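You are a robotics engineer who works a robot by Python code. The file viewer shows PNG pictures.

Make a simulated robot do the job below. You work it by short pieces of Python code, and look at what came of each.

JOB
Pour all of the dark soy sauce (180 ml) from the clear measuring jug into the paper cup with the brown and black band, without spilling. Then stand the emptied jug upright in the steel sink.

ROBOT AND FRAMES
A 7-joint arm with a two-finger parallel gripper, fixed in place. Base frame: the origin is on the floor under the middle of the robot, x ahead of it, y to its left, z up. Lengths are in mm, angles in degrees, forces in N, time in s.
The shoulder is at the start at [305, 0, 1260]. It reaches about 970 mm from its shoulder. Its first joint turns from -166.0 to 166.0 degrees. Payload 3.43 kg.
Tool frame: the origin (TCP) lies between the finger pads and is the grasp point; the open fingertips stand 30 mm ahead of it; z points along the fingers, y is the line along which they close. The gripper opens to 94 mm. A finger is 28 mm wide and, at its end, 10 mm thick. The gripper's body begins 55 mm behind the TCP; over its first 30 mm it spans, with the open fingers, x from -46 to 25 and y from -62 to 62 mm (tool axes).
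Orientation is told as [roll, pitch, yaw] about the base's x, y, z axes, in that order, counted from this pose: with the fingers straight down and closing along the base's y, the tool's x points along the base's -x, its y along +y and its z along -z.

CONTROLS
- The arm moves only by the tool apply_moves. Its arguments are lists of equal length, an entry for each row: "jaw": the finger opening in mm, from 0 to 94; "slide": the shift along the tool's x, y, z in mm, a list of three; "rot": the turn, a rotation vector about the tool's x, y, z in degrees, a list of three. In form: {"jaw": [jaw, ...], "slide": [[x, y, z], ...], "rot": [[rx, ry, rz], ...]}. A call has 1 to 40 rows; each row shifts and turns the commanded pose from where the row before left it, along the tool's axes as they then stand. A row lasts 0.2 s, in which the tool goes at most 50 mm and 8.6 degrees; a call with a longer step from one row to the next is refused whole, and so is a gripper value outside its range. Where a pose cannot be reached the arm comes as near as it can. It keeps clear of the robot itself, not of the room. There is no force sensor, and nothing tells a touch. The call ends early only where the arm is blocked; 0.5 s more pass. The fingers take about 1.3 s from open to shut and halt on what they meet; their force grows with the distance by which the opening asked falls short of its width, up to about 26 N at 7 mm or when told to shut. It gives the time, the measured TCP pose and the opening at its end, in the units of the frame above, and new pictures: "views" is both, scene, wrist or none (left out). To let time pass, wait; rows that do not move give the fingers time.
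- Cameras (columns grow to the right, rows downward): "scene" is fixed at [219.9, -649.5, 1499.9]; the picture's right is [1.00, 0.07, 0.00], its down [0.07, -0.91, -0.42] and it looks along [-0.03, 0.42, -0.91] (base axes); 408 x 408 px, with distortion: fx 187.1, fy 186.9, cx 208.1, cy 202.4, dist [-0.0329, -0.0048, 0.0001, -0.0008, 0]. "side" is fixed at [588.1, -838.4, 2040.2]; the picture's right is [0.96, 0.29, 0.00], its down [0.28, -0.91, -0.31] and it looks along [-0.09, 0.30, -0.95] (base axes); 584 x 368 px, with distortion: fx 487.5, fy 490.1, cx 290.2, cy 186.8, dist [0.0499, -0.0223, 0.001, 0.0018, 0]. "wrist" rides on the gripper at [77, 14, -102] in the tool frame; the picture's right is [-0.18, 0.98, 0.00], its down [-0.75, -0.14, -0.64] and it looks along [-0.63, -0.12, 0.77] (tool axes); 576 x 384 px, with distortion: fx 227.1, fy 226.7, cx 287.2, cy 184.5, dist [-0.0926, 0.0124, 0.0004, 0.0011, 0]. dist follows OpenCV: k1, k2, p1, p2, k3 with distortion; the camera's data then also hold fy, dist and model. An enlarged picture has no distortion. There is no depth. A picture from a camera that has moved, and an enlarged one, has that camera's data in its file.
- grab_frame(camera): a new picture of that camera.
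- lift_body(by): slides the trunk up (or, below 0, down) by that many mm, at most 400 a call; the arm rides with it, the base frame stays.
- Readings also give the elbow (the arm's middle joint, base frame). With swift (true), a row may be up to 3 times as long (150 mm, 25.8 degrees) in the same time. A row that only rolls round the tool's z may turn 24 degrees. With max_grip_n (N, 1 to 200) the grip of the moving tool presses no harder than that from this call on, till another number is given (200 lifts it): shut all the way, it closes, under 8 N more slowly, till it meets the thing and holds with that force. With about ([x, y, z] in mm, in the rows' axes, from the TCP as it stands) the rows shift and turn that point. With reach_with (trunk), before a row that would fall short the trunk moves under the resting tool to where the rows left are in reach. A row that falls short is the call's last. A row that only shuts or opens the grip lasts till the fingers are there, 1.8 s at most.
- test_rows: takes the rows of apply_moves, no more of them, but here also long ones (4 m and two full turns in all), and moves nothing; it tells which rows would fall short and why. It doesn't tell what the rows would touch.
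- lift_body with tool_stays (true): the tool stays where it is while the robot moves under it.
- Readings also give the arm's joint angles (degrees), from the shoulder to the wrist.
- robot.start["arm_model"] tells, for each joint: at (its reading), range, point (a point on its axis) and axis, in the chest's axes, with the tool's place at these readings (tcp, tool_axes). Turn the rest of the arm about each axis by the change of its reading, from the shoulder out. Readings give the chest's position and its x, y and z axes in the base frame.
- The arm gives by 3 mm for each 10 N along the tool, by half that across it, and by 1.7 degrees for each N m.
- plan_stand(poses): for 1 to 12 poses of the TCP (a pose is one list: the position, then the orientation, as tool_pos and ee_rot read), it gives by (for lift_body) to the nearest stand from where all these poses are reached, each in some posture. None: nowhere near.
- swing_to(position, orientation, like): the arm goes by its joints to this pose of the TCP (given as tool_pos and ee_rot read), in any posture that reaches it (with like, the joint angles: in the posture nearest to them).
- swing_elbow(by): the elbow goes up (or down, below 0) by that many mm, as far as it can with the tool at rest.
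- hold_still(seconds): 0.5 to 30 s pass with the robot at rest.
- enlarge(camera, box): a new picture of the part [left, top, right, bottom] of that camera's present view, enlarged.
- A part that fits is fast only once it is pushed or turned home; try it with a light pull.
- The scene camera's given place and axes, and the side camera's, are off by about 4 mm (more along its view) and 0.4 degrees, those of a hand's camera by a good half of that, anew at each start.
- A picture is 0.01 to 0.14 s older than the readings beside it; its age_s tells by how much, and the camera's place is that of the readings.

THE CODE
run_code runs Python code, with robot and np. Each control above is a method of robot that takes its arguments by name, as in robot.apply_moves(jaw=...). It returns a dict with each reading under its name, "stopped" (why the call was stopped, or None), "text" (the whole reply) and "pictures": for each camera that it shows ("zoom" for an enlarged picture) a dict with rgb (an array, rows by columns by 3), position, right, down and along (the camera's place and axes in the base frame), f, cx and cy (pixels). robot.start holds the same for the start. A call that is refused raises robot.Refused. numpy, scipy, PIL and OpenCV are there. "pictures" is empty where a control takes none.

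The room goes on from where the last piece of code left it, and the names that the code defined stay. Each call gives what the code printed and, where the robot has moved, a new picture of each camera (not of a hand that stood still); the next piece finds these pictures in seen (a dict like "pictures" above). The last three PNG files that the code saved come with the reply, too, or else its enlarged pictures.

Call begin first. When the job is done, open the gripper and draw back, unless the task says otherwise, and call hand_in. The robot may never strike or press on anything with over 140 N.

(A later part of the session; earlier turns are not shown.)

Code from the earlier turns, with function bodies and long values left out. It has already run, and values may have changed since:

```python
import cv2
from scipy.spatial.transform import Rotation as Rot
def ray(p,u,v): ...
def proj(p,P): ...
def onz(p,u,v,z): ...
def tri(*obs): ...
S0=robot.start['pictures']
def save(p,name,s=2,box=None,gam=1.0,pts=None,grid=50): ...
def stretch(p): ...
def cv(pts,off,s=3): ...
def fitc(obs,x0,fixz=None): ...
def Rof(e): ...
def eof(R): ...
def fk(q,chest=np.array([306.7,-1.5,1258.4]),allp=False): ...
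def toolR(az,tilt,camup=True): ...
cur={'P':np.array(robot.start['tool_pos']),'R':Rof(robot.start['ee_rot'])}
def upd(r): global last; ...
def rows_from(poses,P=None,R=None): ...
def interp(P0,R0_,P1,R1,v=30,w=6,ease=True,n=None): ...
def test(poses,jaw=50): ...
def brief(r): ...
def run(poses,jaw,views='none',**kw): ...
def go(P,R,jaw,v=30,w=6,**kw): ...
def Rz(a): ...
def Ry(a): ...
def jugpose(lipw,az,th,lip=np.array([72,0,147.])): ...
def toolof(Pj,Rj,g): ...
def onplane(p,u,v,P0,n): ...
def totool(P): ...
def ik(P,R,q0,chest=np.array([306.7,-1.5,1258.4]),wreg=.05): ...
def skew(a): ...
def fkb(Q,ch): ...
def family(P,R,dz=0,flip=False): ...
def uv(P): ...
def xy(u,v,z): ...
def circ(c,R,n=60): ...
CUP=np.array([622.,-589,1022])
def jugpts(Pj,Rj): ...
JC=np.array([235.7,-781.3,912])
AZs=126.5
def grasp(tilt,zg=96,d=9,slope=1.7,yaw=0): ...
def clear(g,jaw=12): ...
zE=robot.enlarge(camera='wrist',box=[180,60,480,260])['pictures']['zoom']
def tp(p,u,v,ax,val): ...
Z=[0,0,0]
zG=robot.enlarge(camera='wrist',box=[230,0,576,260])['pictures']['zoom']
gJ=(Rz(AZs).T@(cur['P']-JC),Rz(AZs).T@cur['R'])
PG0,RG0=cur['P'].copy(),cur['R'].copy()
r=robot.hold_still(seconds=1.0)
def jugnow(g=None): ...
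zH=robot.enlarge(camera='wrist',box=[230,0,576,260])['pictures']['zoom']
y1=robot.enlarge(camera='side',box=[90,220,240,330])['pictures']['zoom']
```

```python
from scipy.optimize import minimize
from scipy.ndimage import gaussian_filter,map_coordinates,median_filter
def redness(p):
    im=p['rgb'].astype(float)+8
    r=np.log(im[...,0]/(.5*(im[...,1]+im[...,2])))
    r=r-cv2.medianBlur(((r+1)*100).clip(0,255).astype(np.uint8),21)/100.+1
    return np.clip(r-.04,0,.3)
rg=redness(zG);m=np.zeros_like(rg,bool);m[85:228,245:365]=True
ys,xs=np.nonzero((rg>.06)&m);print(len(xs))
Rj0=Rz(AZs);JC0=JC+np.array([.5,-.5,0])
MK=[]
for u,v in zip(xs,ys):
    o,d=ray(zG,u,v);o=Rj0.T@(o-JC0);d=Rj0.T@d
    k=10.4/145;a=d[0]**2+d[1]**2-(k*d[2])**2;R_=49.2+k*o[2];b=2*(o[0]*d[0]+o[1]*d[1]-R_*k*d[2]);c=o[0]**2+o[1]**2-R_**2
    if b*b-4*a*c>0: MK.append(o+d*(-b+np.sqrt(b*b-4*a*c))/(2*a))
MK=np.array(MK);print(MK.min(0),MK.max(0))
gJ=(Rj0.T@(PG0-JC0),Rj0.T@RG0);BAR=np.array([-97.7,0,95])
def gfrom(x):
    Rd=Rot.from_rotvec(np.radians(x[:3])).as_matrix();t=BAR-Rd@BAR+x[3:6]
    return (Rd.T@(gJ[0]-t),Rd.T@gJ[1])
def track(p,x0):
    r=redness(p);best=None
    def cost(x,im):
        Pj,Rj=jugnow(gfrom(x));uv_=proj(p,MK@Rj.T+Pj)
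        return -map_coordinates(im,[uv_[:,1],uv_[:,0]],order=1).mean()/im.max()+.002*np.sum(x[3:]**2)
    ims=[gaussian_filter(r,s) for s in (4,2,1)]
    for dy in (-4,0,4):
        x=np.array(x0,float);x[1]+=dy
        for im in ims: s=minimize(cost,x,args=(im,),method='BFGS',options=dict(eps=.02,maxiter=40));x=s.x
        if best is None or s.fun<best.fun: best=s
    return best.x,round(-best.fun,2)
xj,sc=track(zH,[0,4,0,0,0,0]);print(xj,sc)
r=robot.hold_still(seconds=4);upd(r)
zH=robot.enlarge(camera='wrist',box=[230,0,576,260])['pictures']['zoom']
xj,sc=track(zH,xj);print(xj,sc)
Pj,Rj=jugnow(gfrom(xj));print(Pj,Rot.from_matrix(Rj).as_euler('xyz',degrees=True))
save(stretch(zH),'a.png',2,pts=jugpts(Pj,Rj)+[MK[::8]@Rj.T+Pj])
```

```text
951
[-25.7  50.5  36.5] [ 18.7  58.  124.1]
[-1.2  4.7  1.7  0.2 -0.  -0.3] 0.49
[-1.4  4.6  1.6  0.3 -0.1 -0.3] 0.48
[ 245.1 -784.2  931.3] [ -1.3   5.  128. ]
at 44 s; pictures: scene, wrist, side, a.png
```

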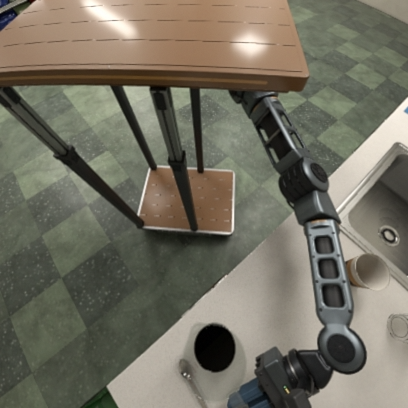

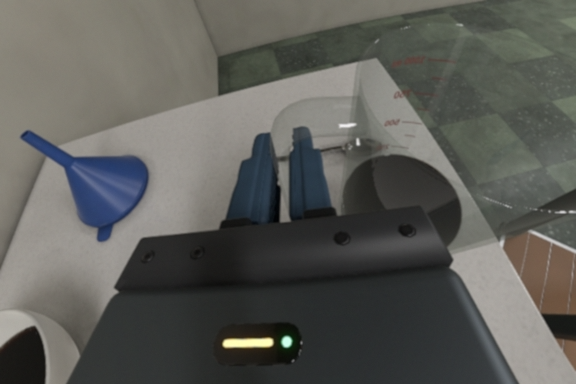

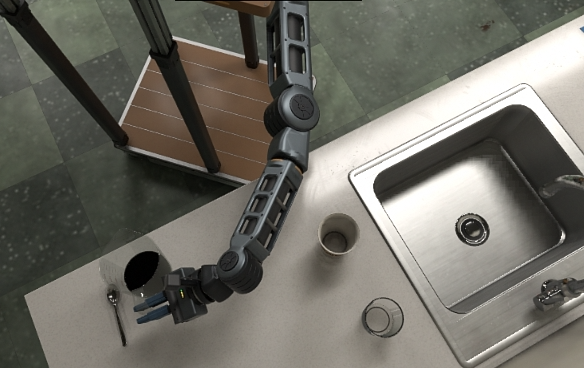

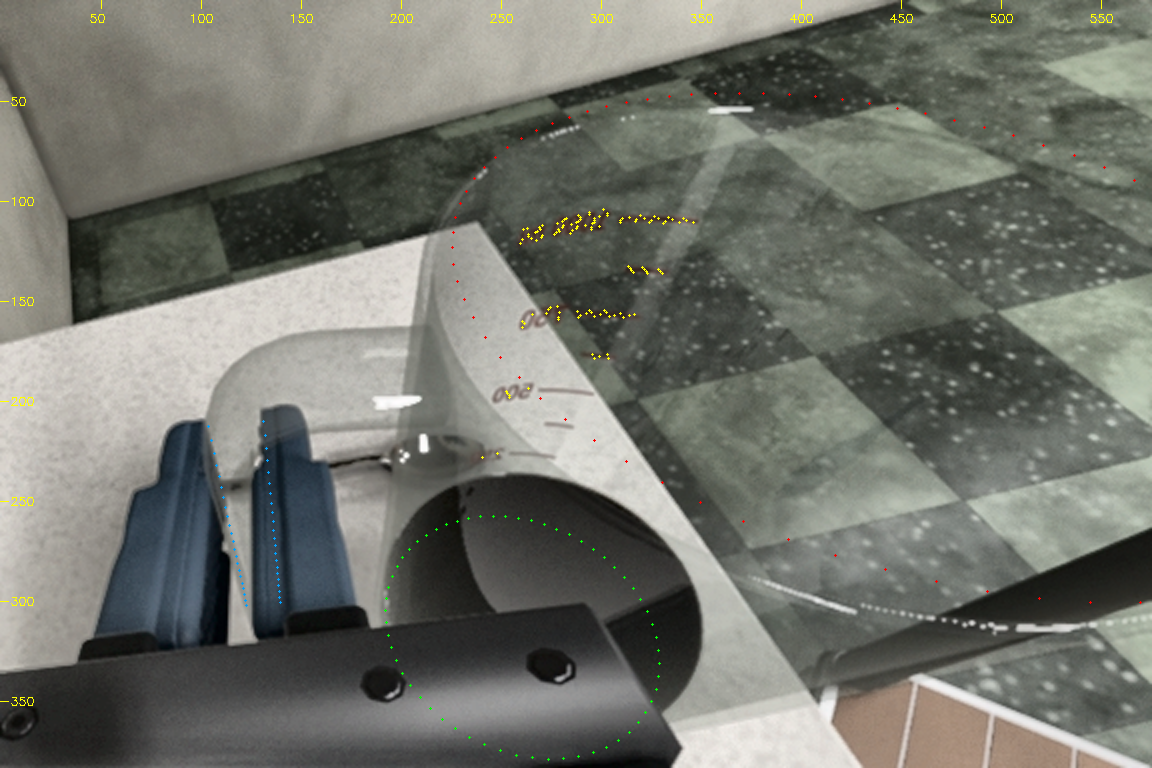

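```python
r=go([365,-800,1075],Rz(8)@cur['R'],0,v=10,w=2)
r=robot.lift_body(by=130);upd(r);print(r['text'])
r=robot.hold_still(seconds=1);upd(r)
zH=robot.enlarge(camera='wrist',box=[230,0,576,260])['pictures']['zoom']
xj,sc=track(zH,xj);print(xj,sc)
Pj,Rj=jugnow(gfrom(xj));print(Pj,Rot.from_matrix(Rj).as_euler('xyz',degrees=True))
def zoomat(cam,P,h):
    c=proj(S0[cam],P)[0];H,W=S0[cam]['rgb'].shape[:2]
    return robot.enlarge(camera=cam,box=[int(max(0,c[0]-h)),int(max(0,c[1]-h)),int(min(W,c[0]+h)),int(min(H,c[1]+h))])['pictures']['zoom']
y1=zoomat('side',Pj+Rj@[0,0,100],65);y2=zoomat('scene',Pj+Rj@[0,0,100],75)
save(stretch(zH),'a.png',2,pts=jugpts(Pj,Rj));save(stretch(y1),'b.png',2,pts=jugpts(Pj,Rj));save(stretch(y2),'c.png',2,pts=jugpts(Pj,Rj))
```

```text
t 47.5 pos [365.6, -800.6, 1074.0] rot [5.1, 68.8, 50.0] w 13.3 q [47.0, 84.6, 69.3, 61.1, 65.0, 47.1, 40.0] elb [553.1, -319.3, 1067.1] stopped None
t: 50.4
tool_pos: [365.4, -799.0, 1203.7]
ee_rot: [5.1, 68.8, 50.0]
gripper_width: 13.3
joint angles: [46.8, 84.9, 69.9, 61.1, 64.3, 46.7, 40.2]
elbow: [554.5, -317.0, 1200.2]
trunk travel left (down, up): [-337.0, 153.0]
chest position: [306.9, -1.4, 1218.4]
chest axes: [[1.0, 0.0, -0.0014], [0.0, 1.0, 0.0012], [0.0014, -0.0012, 1.0]]
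[-0.8  4.3  0.6  0.6 -0.5 -0.1] 0.56
[ 297.2 -740.1 1098.9] [ -0.9   4.5 134.7]
at 51 s; pictures: scene, wrist, side, a.png, b.png, c.png
```

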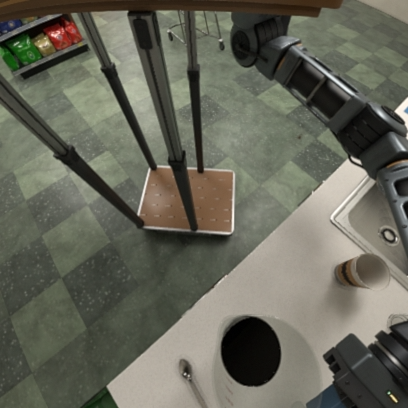

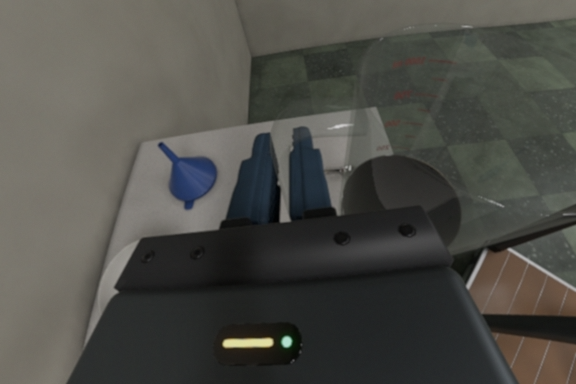

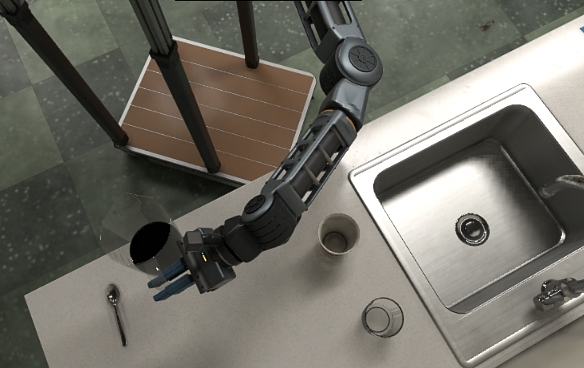

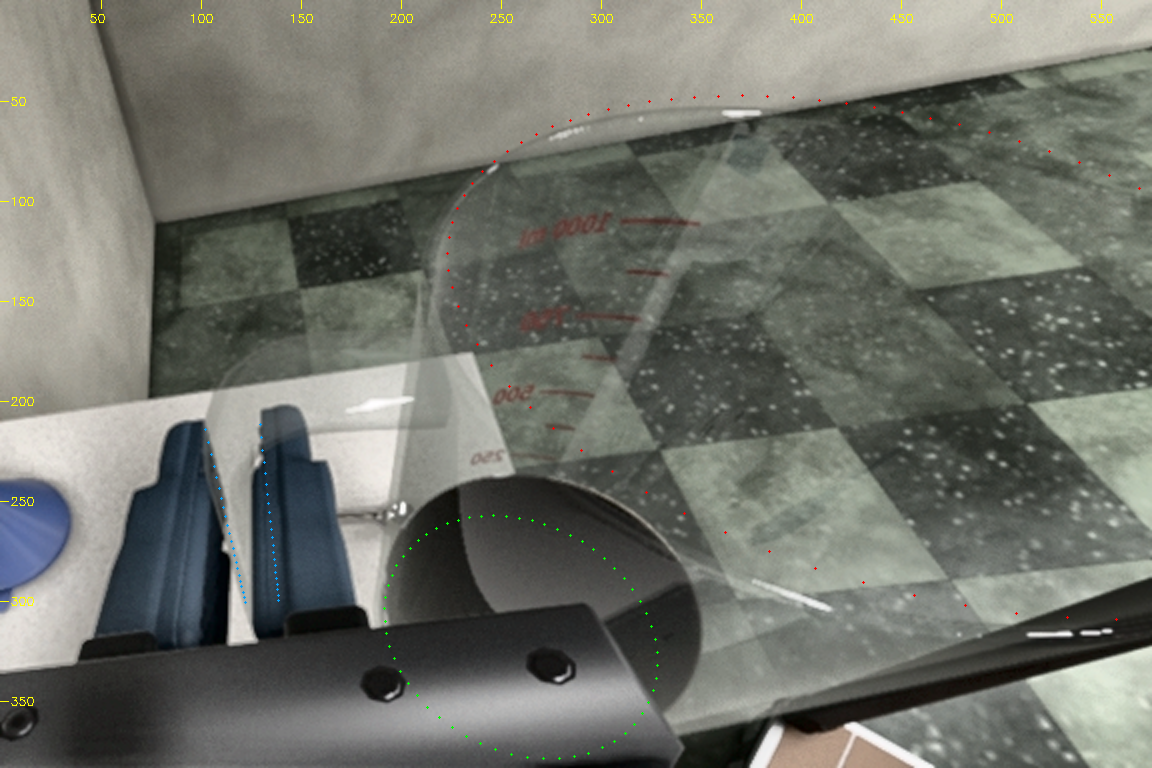

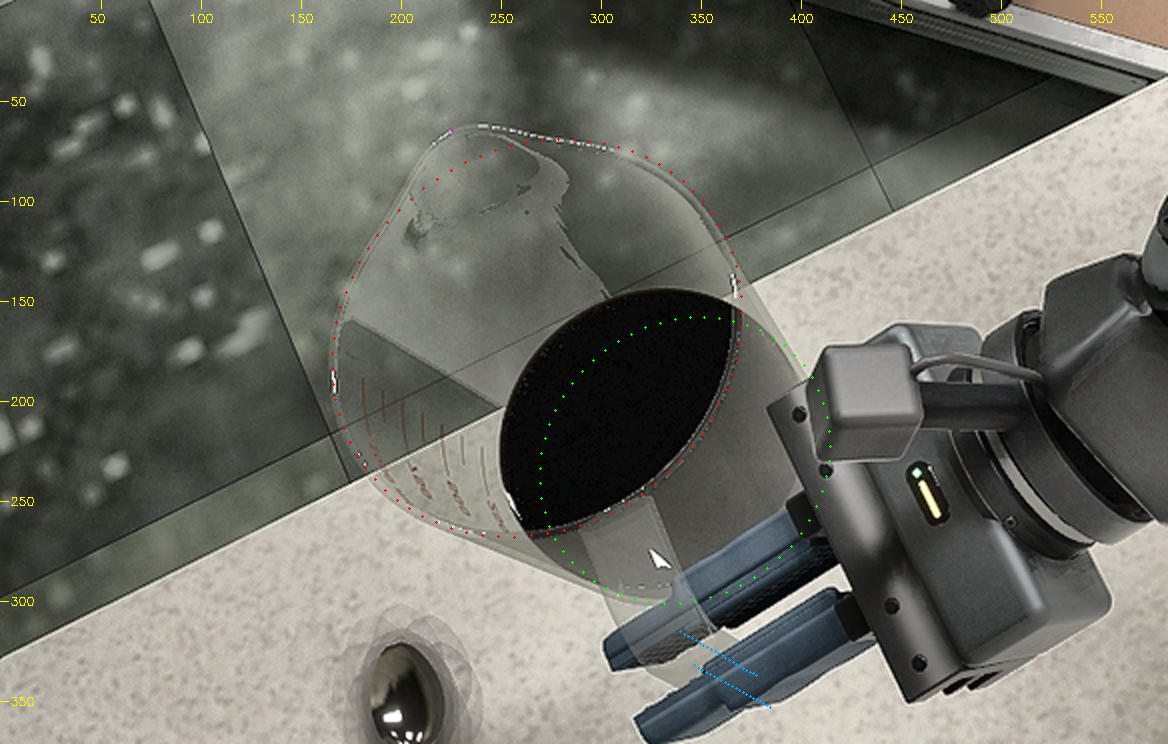

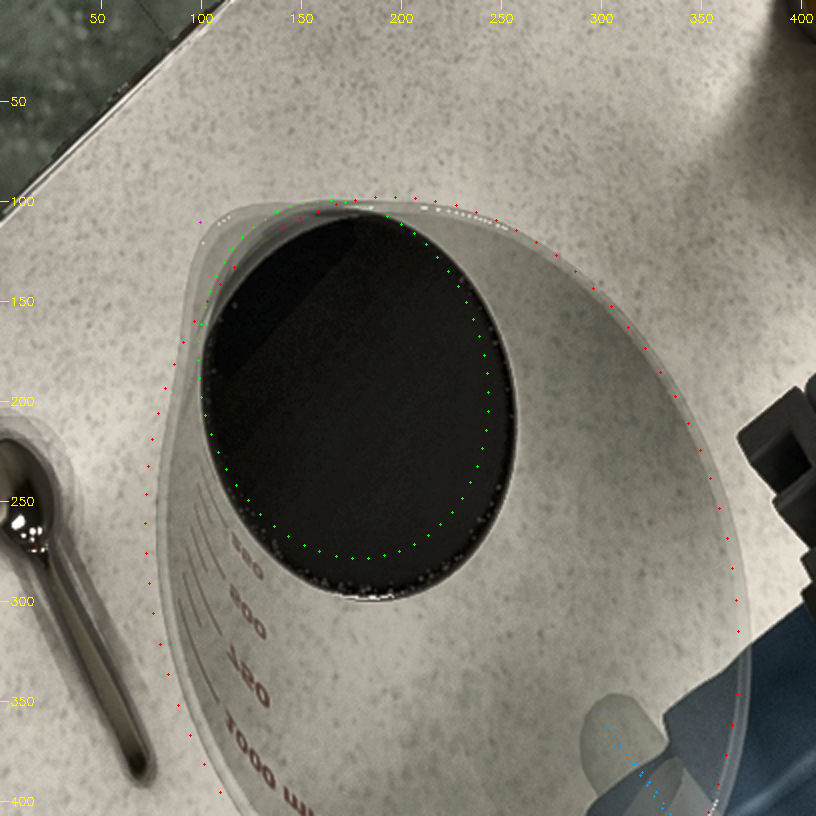

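```python
LIP=np.array([70,-1,143.5])
gx=np.mgrid[-60:71:1.5,-60:61:1.5,3:144:1.5].reshape(3,-1).T
def rad(phi,z,off=0):
    return 47.8+10.2*z/143.5+off+11*np.clip((z-105)/38.5,0,1)**2*np.exp(-(phi/.3)**2)
ins=gx[np.hypot(gx[:,0],gx[:,1])<rad(np.arctan2(gx[:,1],gx[:,0]),gx[:,2])]
print('vol',len(ins)*1.5**3/1000,'level for 180',np.sort(ins[:,2])[int(180000/1.5**3)])
zs=np.linspace(3,143.5,80);line=np.c_[rad(0,zs),0*zs,zs]
for th in (55,60,64,66,68,70,72,75,78,81,84,87,90):
    h=(ins@Ry(th).T)[:,2];w=(line@Ry(th).T)[:,2];print(th,round((h<w.max()).sum()*1.5**3/1000),round((h<w[-1]).sum()*1.5**3/1000),end=' | ')
ph,zz=np.meshgrid(np.linspace(-np.pi,np.pi,73),np.linspace(0,143.5,50));rr=rad(ph,zz,1.8)
SURF=np.c_[(rr*np.cos(ph)).ravel(),(rr*np.sin(ph)).ravel(),zz.ravel()]
def cyl_clear(W,c,R):
    dr=np.linalg.norm(W[:,:2]-np.array(c[:2]),axis=1)-R;dz=W[:,2]-c[2]
    return np.where((dr>0)&(dz>0),np.hypot(dr,dz),np.maximum(dr,dz)).min()
TAP=np.array([xy(395,1075+90*np.cos(a),1180+90*np.sin(a)) for a in np.linspace(0,np.pi,20)]+[xy(395,985,z) for z in range(1120,1180,10)]+[xy(398,1165,z) for z in range(920,1180,10)])
def report(Pj,Rj,g):
    W=SURF@Rj.T+Pj;P,R=toolof(Pj,Rj,g);wr=P-205*R[:,2];cam=P+R@[77,14,-102]
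    return dict(cup=round(cyl_clear(W,CUP,45)),glass=round(cyl_clear(W,[754,-724,1005],42)),tapwrist=round(np.linalg.norm(TAP-wr,axis=1).min()),tapcam=round(np.linalg.norm(TAP-cam,axis=1).min()))
AZ=163;dd=Rz(AZ)[:,0];gN=gfrom(xj);print()
for th,back,h in ((0,-100,210),(25,-50,150),(50,10,70),(60,12,40),(66,12,28),(72,12,22),(80,10,20),(90,8,20),(100,5,20),(112,3,20)):
    Pj,Rj=jugpose(CUP-back*dd+[0,0,h],AZ,th,LIP);print(th,report(Pj,Rj,gN))
```

```text
vol 1251.068625 level for 180 27.0
55 368 368 | 60 260 258 | 64 188 181 | 66 158 146 | 68 131 115 | 70 106 86 | 72 84 61 | 75 56 30 | 78 34 9 | 81 17 0 | 84 6 0 | 87 7 0 | 90 24 0 | 
0 {'cup': 66, 'glass': 149, 'tapwrist': 233, 'tapcam': 306}
25 {'cup': 29, 'glass': 87, 'tapwrist': 214, 'tapcam': 301}
50 {'cup': 46, 'glass': 28, 'tapwrist': 203, 'tapcam': 297}
60 {'cup': 32, 'glass': 21, 'tapwrist': 224, 'tapcam': 316}
66 {'cup': 25, 'glass': 23, 'tapwrist': 240, 'tapcam': 330}
72 {'cup': 21, 'glass': 30, 'tapwrist': 257, 'tapcam': 344}
80 {'cup': 19, 'glass': 45, 'tapwrist': 282, 'tapcam': 366}
90 {'cup': 19, 'glass': 68, 'tapwrist': 314, 'tapcam': 393}
100 {'cup': 19, 'glass': 90, 'tapwrist': 346, 'tapcam': 420}
112 {'cup': 19, 'glass': 113, 'tapwrist': 379, 'tapcam': 448}
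at 51 s; pictures: none, as the robot has not moved
```

```python
r=robot.lift_body(by=100,tool_stays=True);upd(r);brief(r)
AZ=166;dd=Rz(AZ)[:,0]
TH=[0,25,45,55,60,66,72,80,90,100,115];BK=[-80,-35,5,11,11,11,11,10,8,5,3];HH=[215,155,88,52,38,27,22,20,20,20,20]
off=np.zeros(3)
def pourpose(th,g=None):
    g=gN if g is None else g
    return toolof(*jugpose(CUP+off-np.interp(th,TH,BK)*dd+[0,0,np.interp(th,TH,HH)],AZ,th,LIP),g)
for th in (0,12,25,35,45,55,60,66,72): print(th,report(*jugpose(CUP-np.interp(th,TH,BK)*dd+[0,0,np.interp(th,TH,HH)],AZ,th,LIP),gN))
test([pourpose(t) for t in TH],0)
P0,R0p=pourpose(0);print(P0)
r=go(P0,R0p,0,v=18,w=3)
def ease(a,b,n): return a+(b-a)*(.5-.5*np.cos(np.pi*np.arange(1,n+1)/n))
r=run([pourpose(t) for t in ease(0,45,28)],0)
r=robot.hold_still(seconds=1);upd(r)
def look(h=60):
    global xj,zH,y1,y2,Pj,Rj
    zH=robot.enlarge(camera='wrist',box=[230,0,576,260])['pictures']['zoom']
    xj,sc=track(zH,xj);Pj,Rj=jugnow(gfrom(xj))
    th=np.degrees(np.arctan2(Rj[:,2]@dd,Rj[2,2]));L=Pj+Rj@LIP
    print('inhand',xj,sc,'theta',round(th,1),'side lean',round(np.degrees(np.arcsin(Rj[2,1])),1),'lip-cup (fwd,left,up)',Rz(AZ).T@(L-CUP))
    y1=zoomat('side',CUP+[35,0,40],h);y2=zoomat('scene',CUP+[0,0,30],h*.8)
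    pts=jugpts(Pj,Rj)[:2]+[circ(CUP,44.7),L[None]]
    save(zH,'a.png',1.5,gam=.8);save(y1,'b.png',2,pts=pts,gam=.7);save(y2,'c.png',2,pts=pts,gam=.8)
look()
```

```text
t 53.5 pos [365.4, -798.9, 1203.6] rot [5.0, 68.8, 50.0] w 13.3 q [46.3, 76.4, 71.5, 61.7, 65.9, 43.2, 46.7] elb [552.7, -310.0, 1236.1] stopped None
0 {'cup': 72, 'glass': 138, 'tapwrist': 224, 'tapcam': 293}
12 {'cup': 50, 'glass': 107, 'tapwrist': 214, 'tapcam': 290}
25 {'cup': 34, 'glass': 84, 'tapwrist': 210, 'tapcam': 292}
35 {'cup': 40, 'glass': 59, 'tapwrist': 206, 'tapcam': 291}
45 {'cup': 50, 'glass': 39, 'tapwrist': 206, 'tapcam': 293}
55 {'cup': 37, 'glass': 26, 'tapwrist': 221, 'tapcam': 307}
60 {'cup': 29, 'glass': 25, 'tapwrist': 234, 'tapcam': 319}
66 {'cup': 24, 'glass': 27, 'tapwrist': 250, 'tapcam': 333}
72 {'cup': 21, 'glass': 35, 'tapwrist': 268, 'tapcam': 349}
every row is in reach
[ 708.9 -602.7 1191.3]
t 60.6 pos [707.6, -600.2, 1191.6] rot [17.3, 69.3, 92.8] w 13.3 q [4.1, 73.8, 78.0, 84.3, 73.4, 36.0, 29.7] elb [689.4, -68.8, 1213.8] stopped None
t 66.5 pos [774.5, -619.4, 1197.2] rot [-66.2, 47.6, 17.1] w 13.3 q [5.6, 73.7, 77.7, 79.3, 88.1, 26.0, 61.0] elb [685.2, -78.3, 1217.1] stopped None
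inhand [-1.2  4.6 -0.3  0.2 -0.1 -0.3] 0.22 theta 44.7 side lean -1.3 lip-cup (fwd,left,up) [-4.5 -2.5 89.8]
at 67 s; pictures: scene, wrist, side, a.png, b.png, c.png
```

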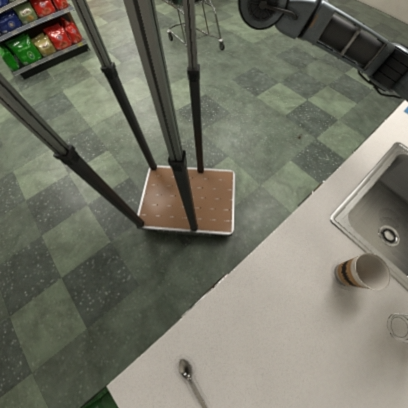

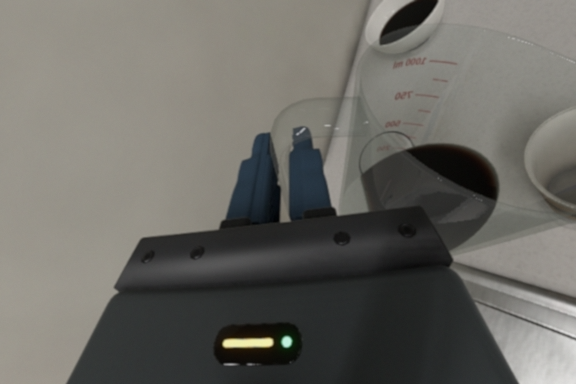

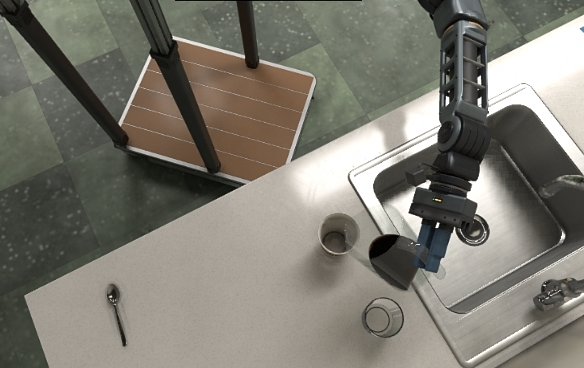

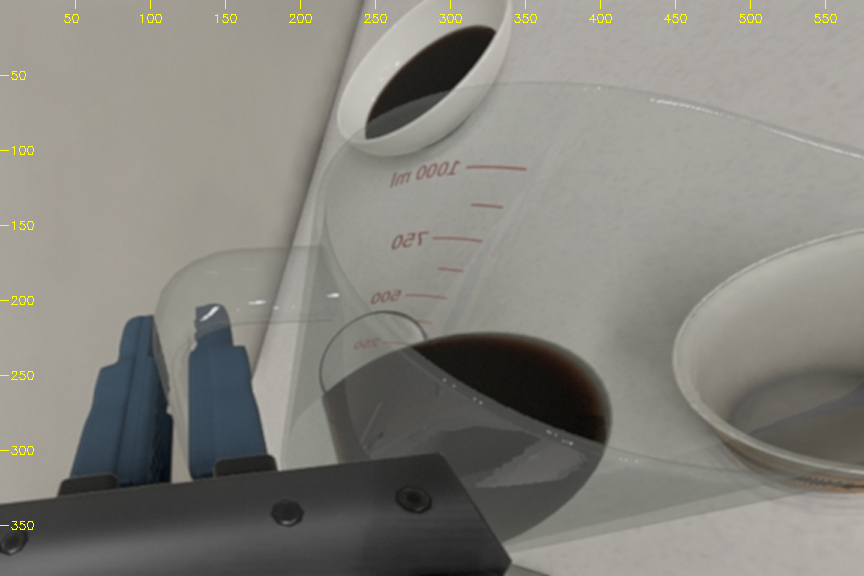

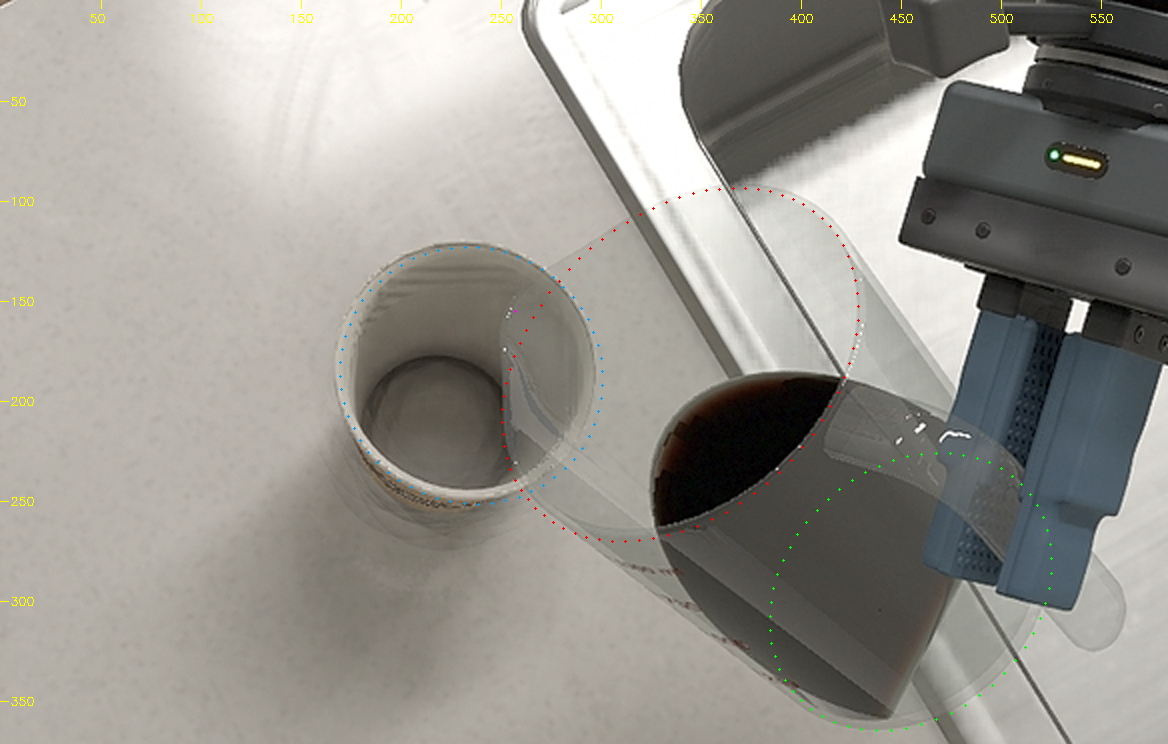

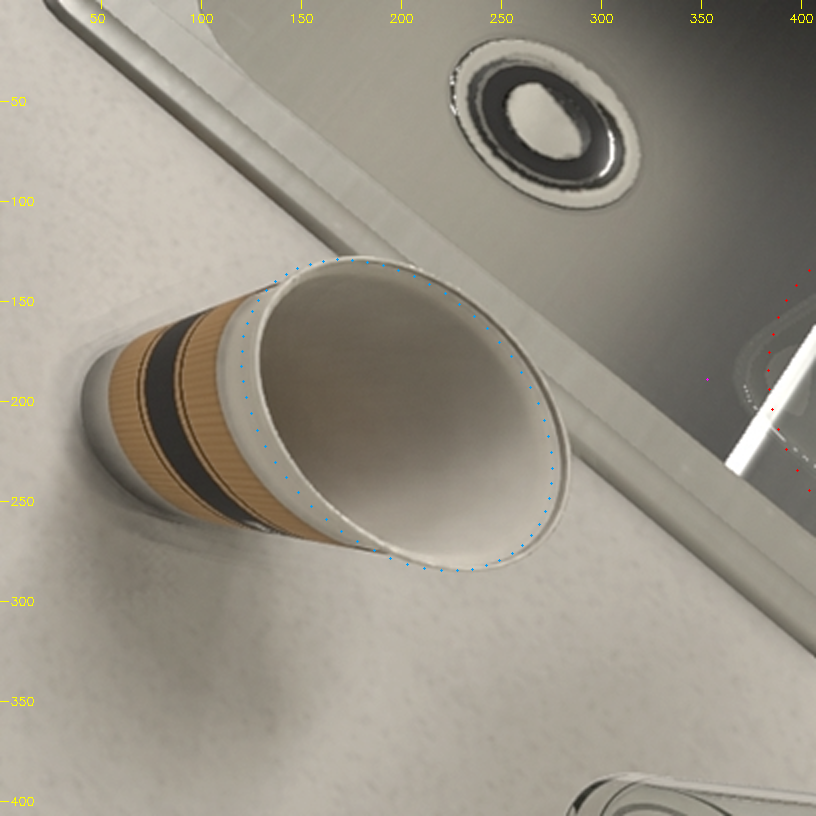

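```python
CUPF=np.array([619.9,-590.7,1029.7])
X=tri((y1,252,168),(y2,370,190));print('lip by fixed cams',X,Rz(AZ).T@(X[0]-CUPF))
gN=gfrom(xj)
r=run([pourpose(t) for t in ease(45,58,18)],0)
r=robot.hold_still(seconds=1);upd(r)
look(50)
```

```text
lip by fixed cams (array([ 626.1, -593.4, 1118.8]), [4.9, 4.9]) [-6.6  1.1 89.1]
t 71.2 pos [759.1, -614.9, 1182.5] rot [-76.4, 36.1, 10.7] w 13.2 q [3.5, 69.9, 80.0, 85.0, 104.7, 18.7, 59.6] elb [681.1, -59.0, 1188.6] stopped None
inhand [-1.2  4.4  0.1 -0.1  0.  -0.1] 0.17 theta 58.0 side lean 0.4 lip-cup (fwd,left,up) [-12.1   1.5  43.3]
at 72 s; pictures: scene, wrist, side, a.png, b.png, c.png
```

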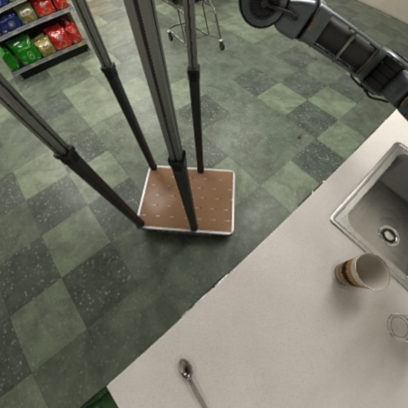

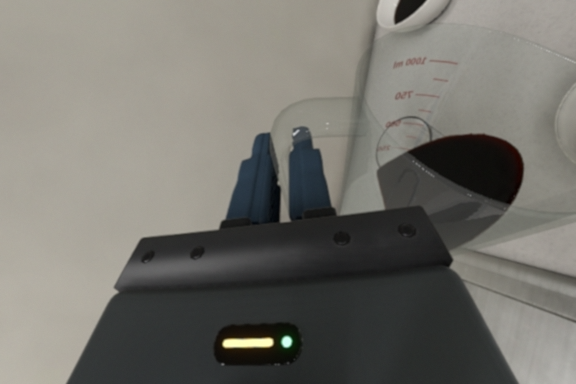

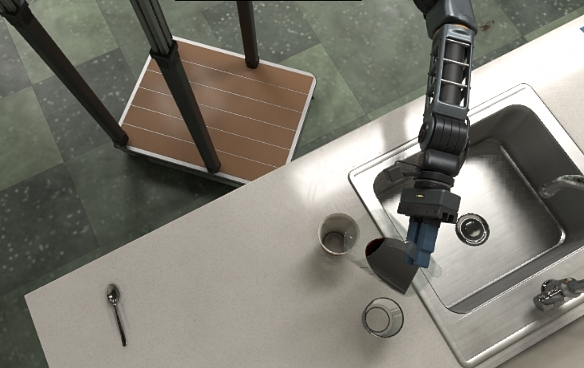

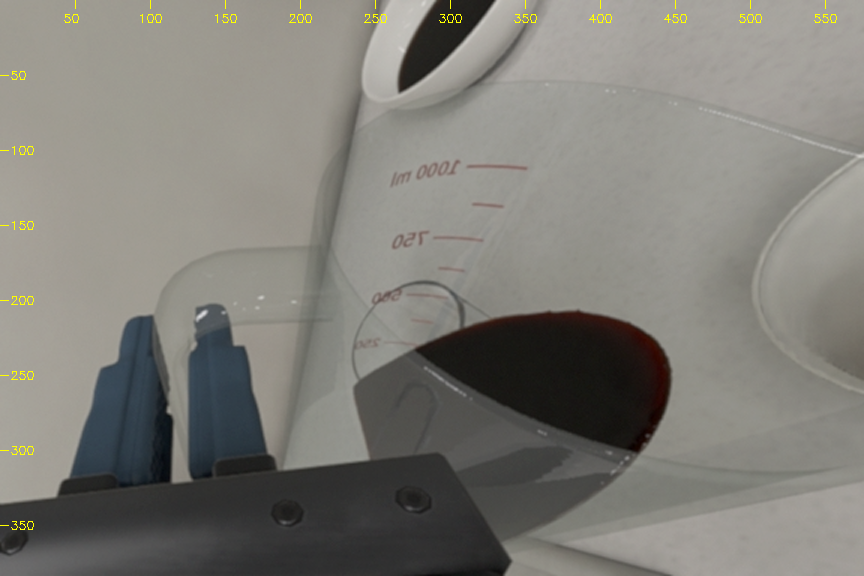

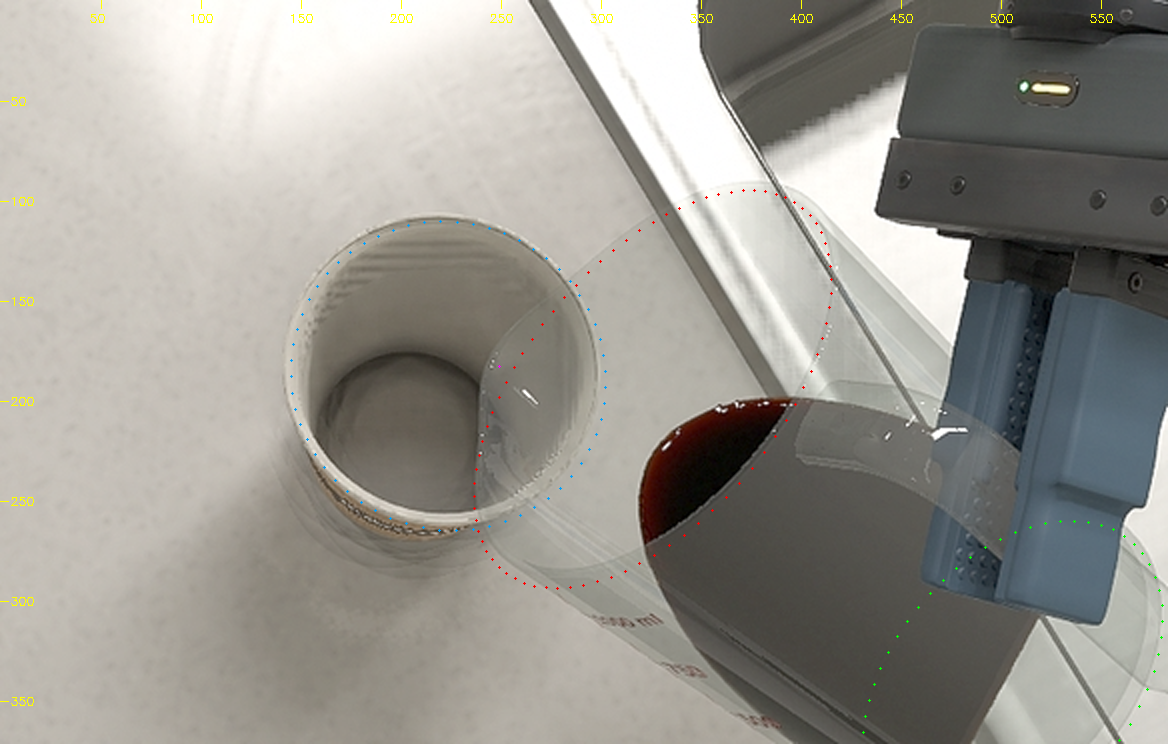

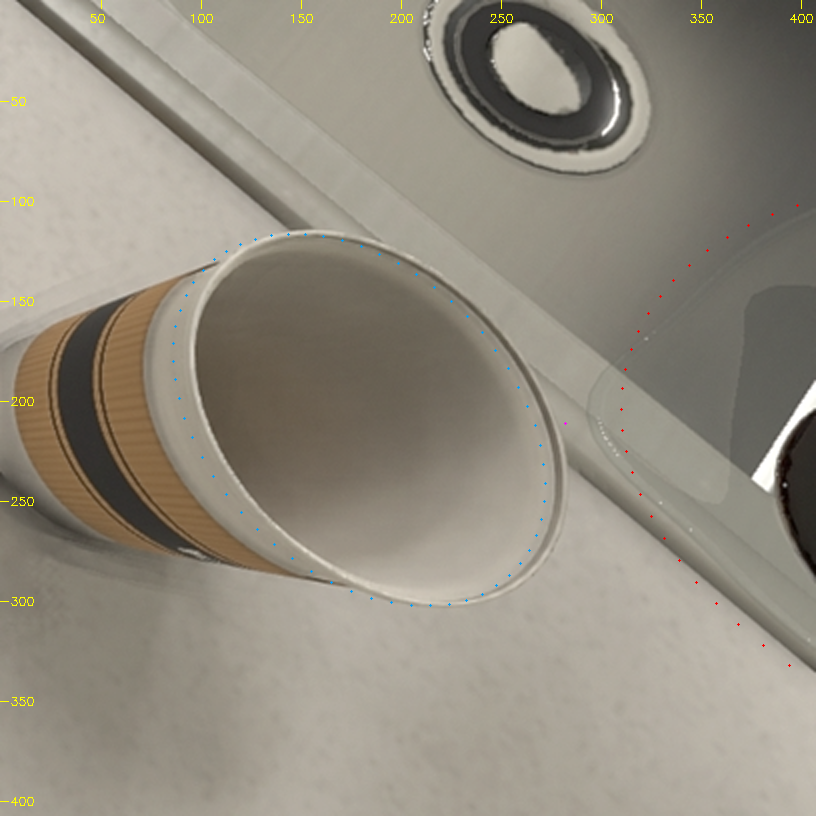

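```python
X=tri((y1,245,180),(y2,295,206));print('lip by fixed cams',X,Rz(AZ).T@(X[0]-CUPF))
off=dd*2;gN=gfrom(xj)
r=run([pourpose(t) for t in ease(58,66,25)],0)
look(50)
```

```text
lip by fixed cams (array([ 630.5, -593.5, 1074.8]), [1.6, 1.6]) [-10.9   0.2  45.1]
t 77.4 pos [738.9, -611.1, 1181.9] rot [-79.5, 28.8, 8.7] w 13.2 q [2.5, 66.4, 78.6, 89.9, 118.4, 19.5, 56.5] elb [675.1, -54.8, 1167.9] stopped None
inhand [-0.9  3.6  0.3 -0.1  0.1  0. ] 0.15 theta 65.1 side lean 0.2 lip-cup (fwd,left,up) [-7.   1.6 27.8]
at 79 s; pictures: scene, wrist, side, a.png, b.png, c.png
```

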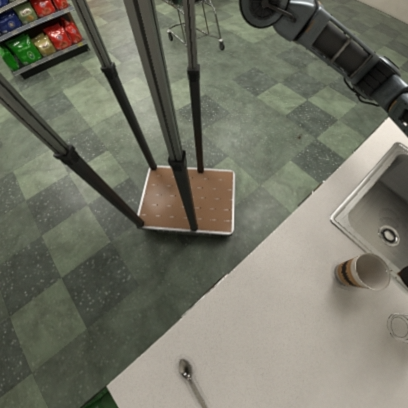

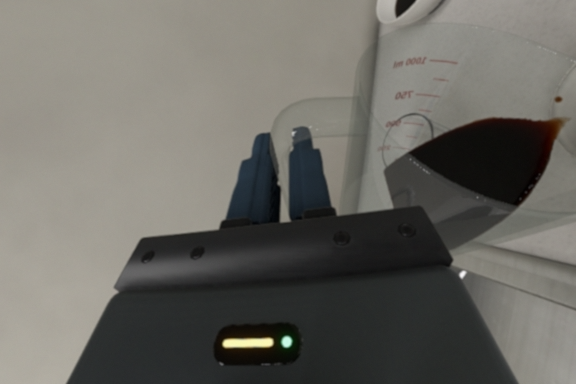

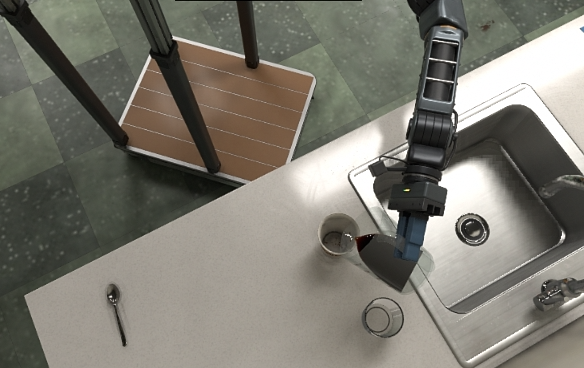

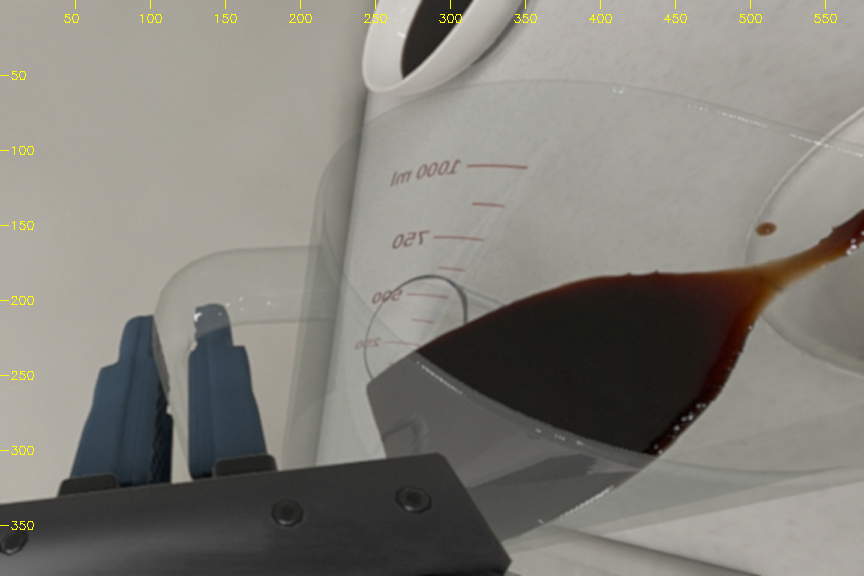

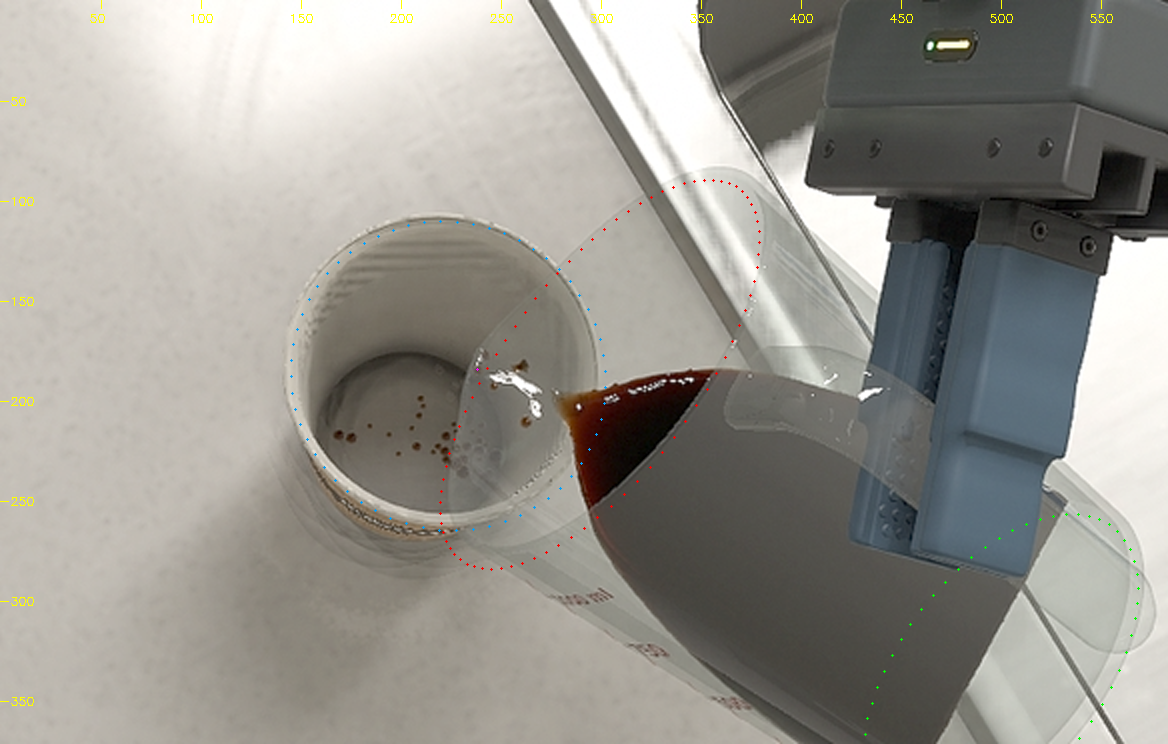

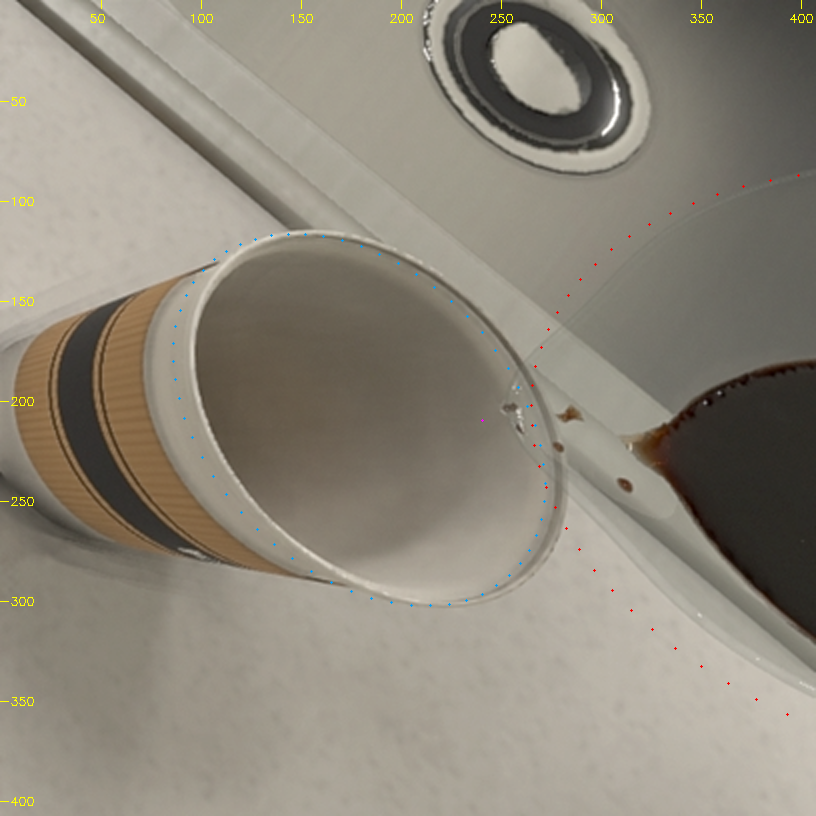

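```python
off=dd*1+[0,0,2];gN=gfrom(xj)
r=run([pourpose(t) for t in np.linspace(65.6,76,26)],0,views='both')
ya=zoomat('side',CUP+[35,0,40],50);yb=zoomat('scene',CUP+[0,0,30],40)
look(50)
save(ya,'a.png',2,gam=.7)
```

```text
t 84.4 pos [715.3, -603.1, 1196.6] rot [-83.8, 18.6, 7.1] w 13.1 q [2.1, 61.8, 75.4, 95.9, 132.3, 22.2, 57.2] elb [662.6, -49.0, 1138.6] stopped None
inhand [-1.2  3.7  0.3 -0.  -0.  -0.1] 0.15 theta 76.2 side lean -0.1 lip-cup (fwd,left,up) [-9.7 -0.7 23.4]
at 87 s; pictures: scene, wrist, side, b.png, c.png, a.png
```

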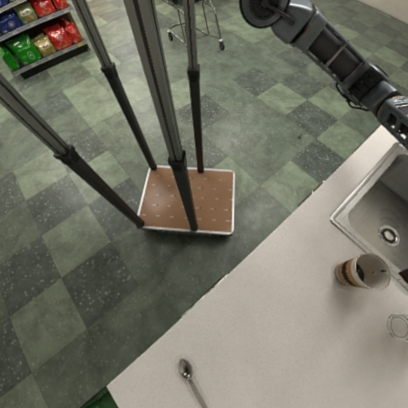

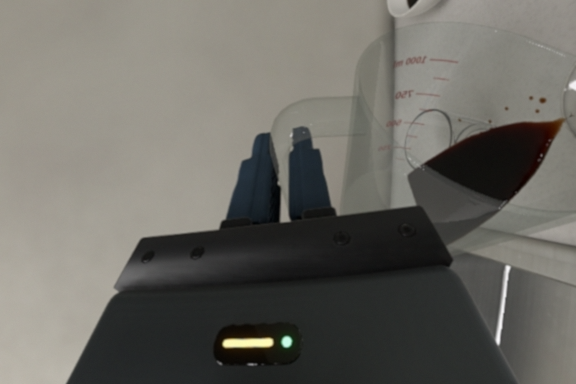

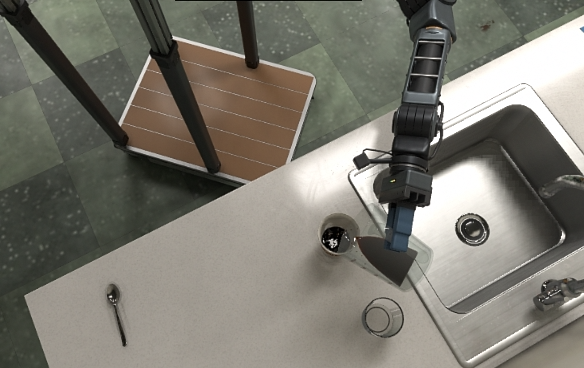

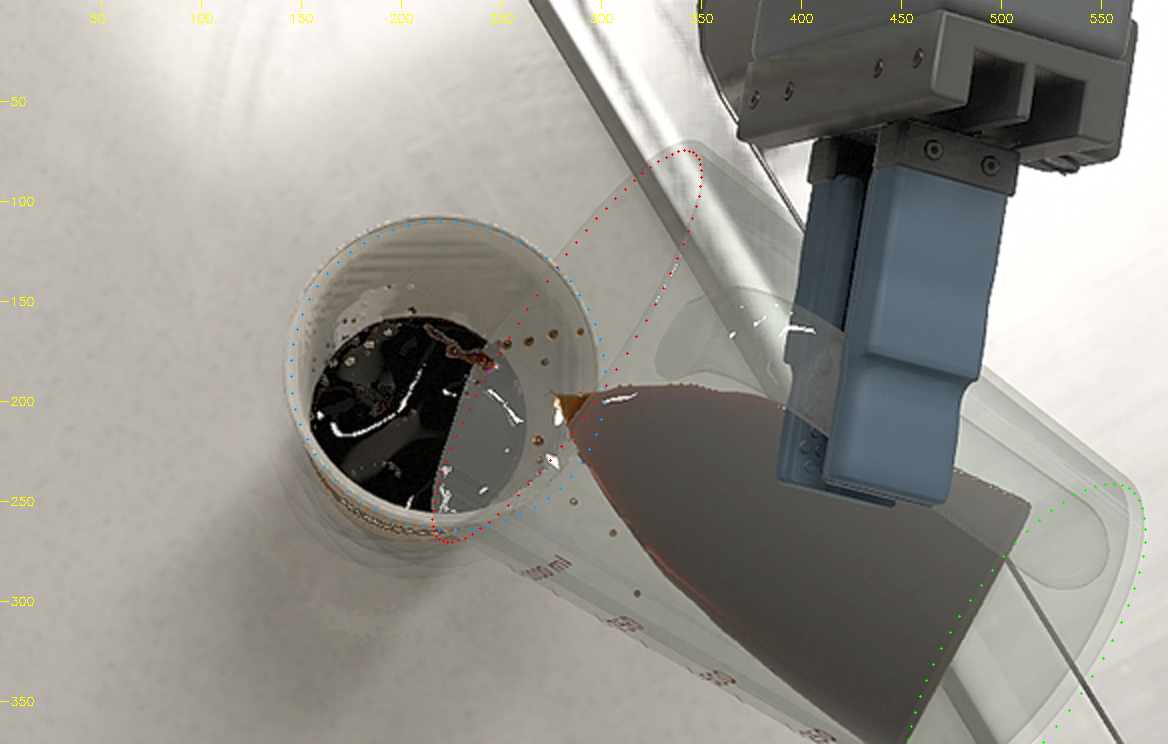

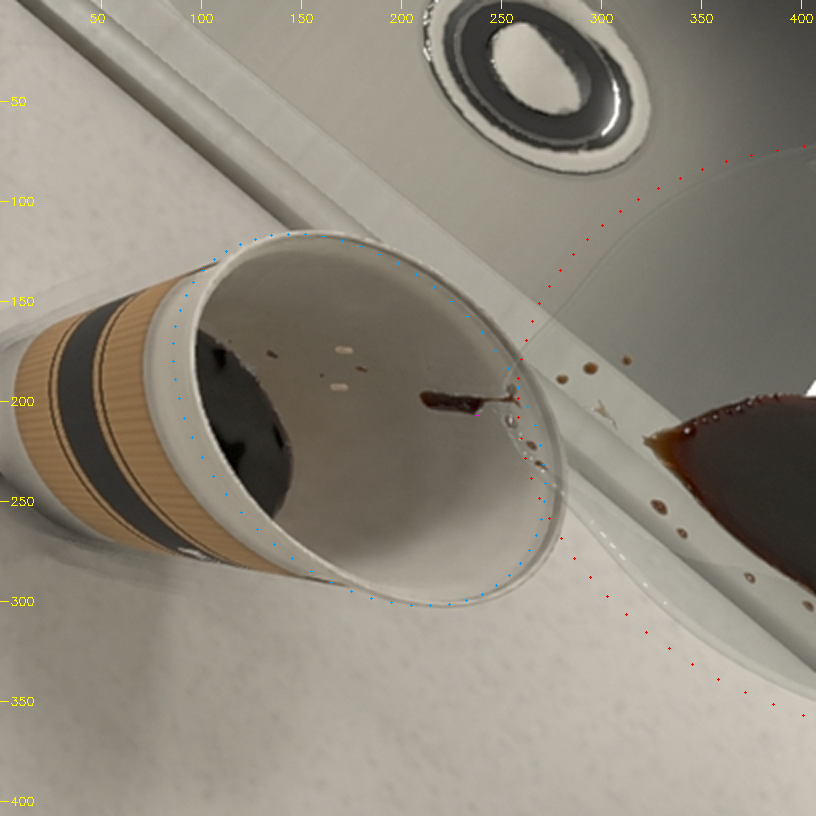

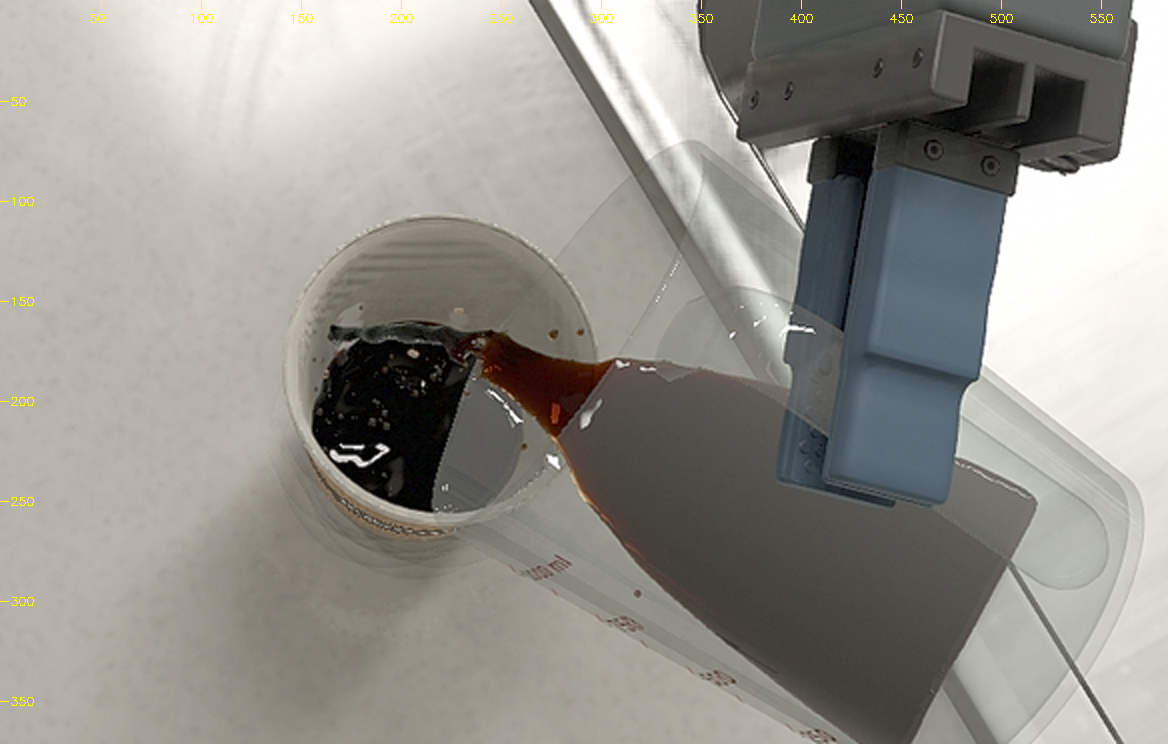

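```python
off=dd*-1+[0,0,2];gN=gfrom(xj)
r=run([pourpose(t) for t in np.linspace(76.4,92,36)],0)
ya=zoomat('side',CUP+[35,0,40],50)
look(50)
save(ya,'a.png',2,gam=.7)
```

```text
t 97.6 pos [671.4, -592.2, 1211.8] rot [-89.8, 3.8, 5.8] w 12.9 q [1.5, 55.4, 73.4, 104.3, 147.6, 24.0, 62.5] elb [644.4, -43.5, 1103.3] stopped None
inhand [-1.7  2.9  0.1  0.   0.  -0. ] 0.18 theta 91.3 side lean 0.1 lip-cup (fwd,left,up) [-6.6  0.3 22. ]
at 99 s; pictures: scene, wrist, side, b.png, c.png, a.png
```

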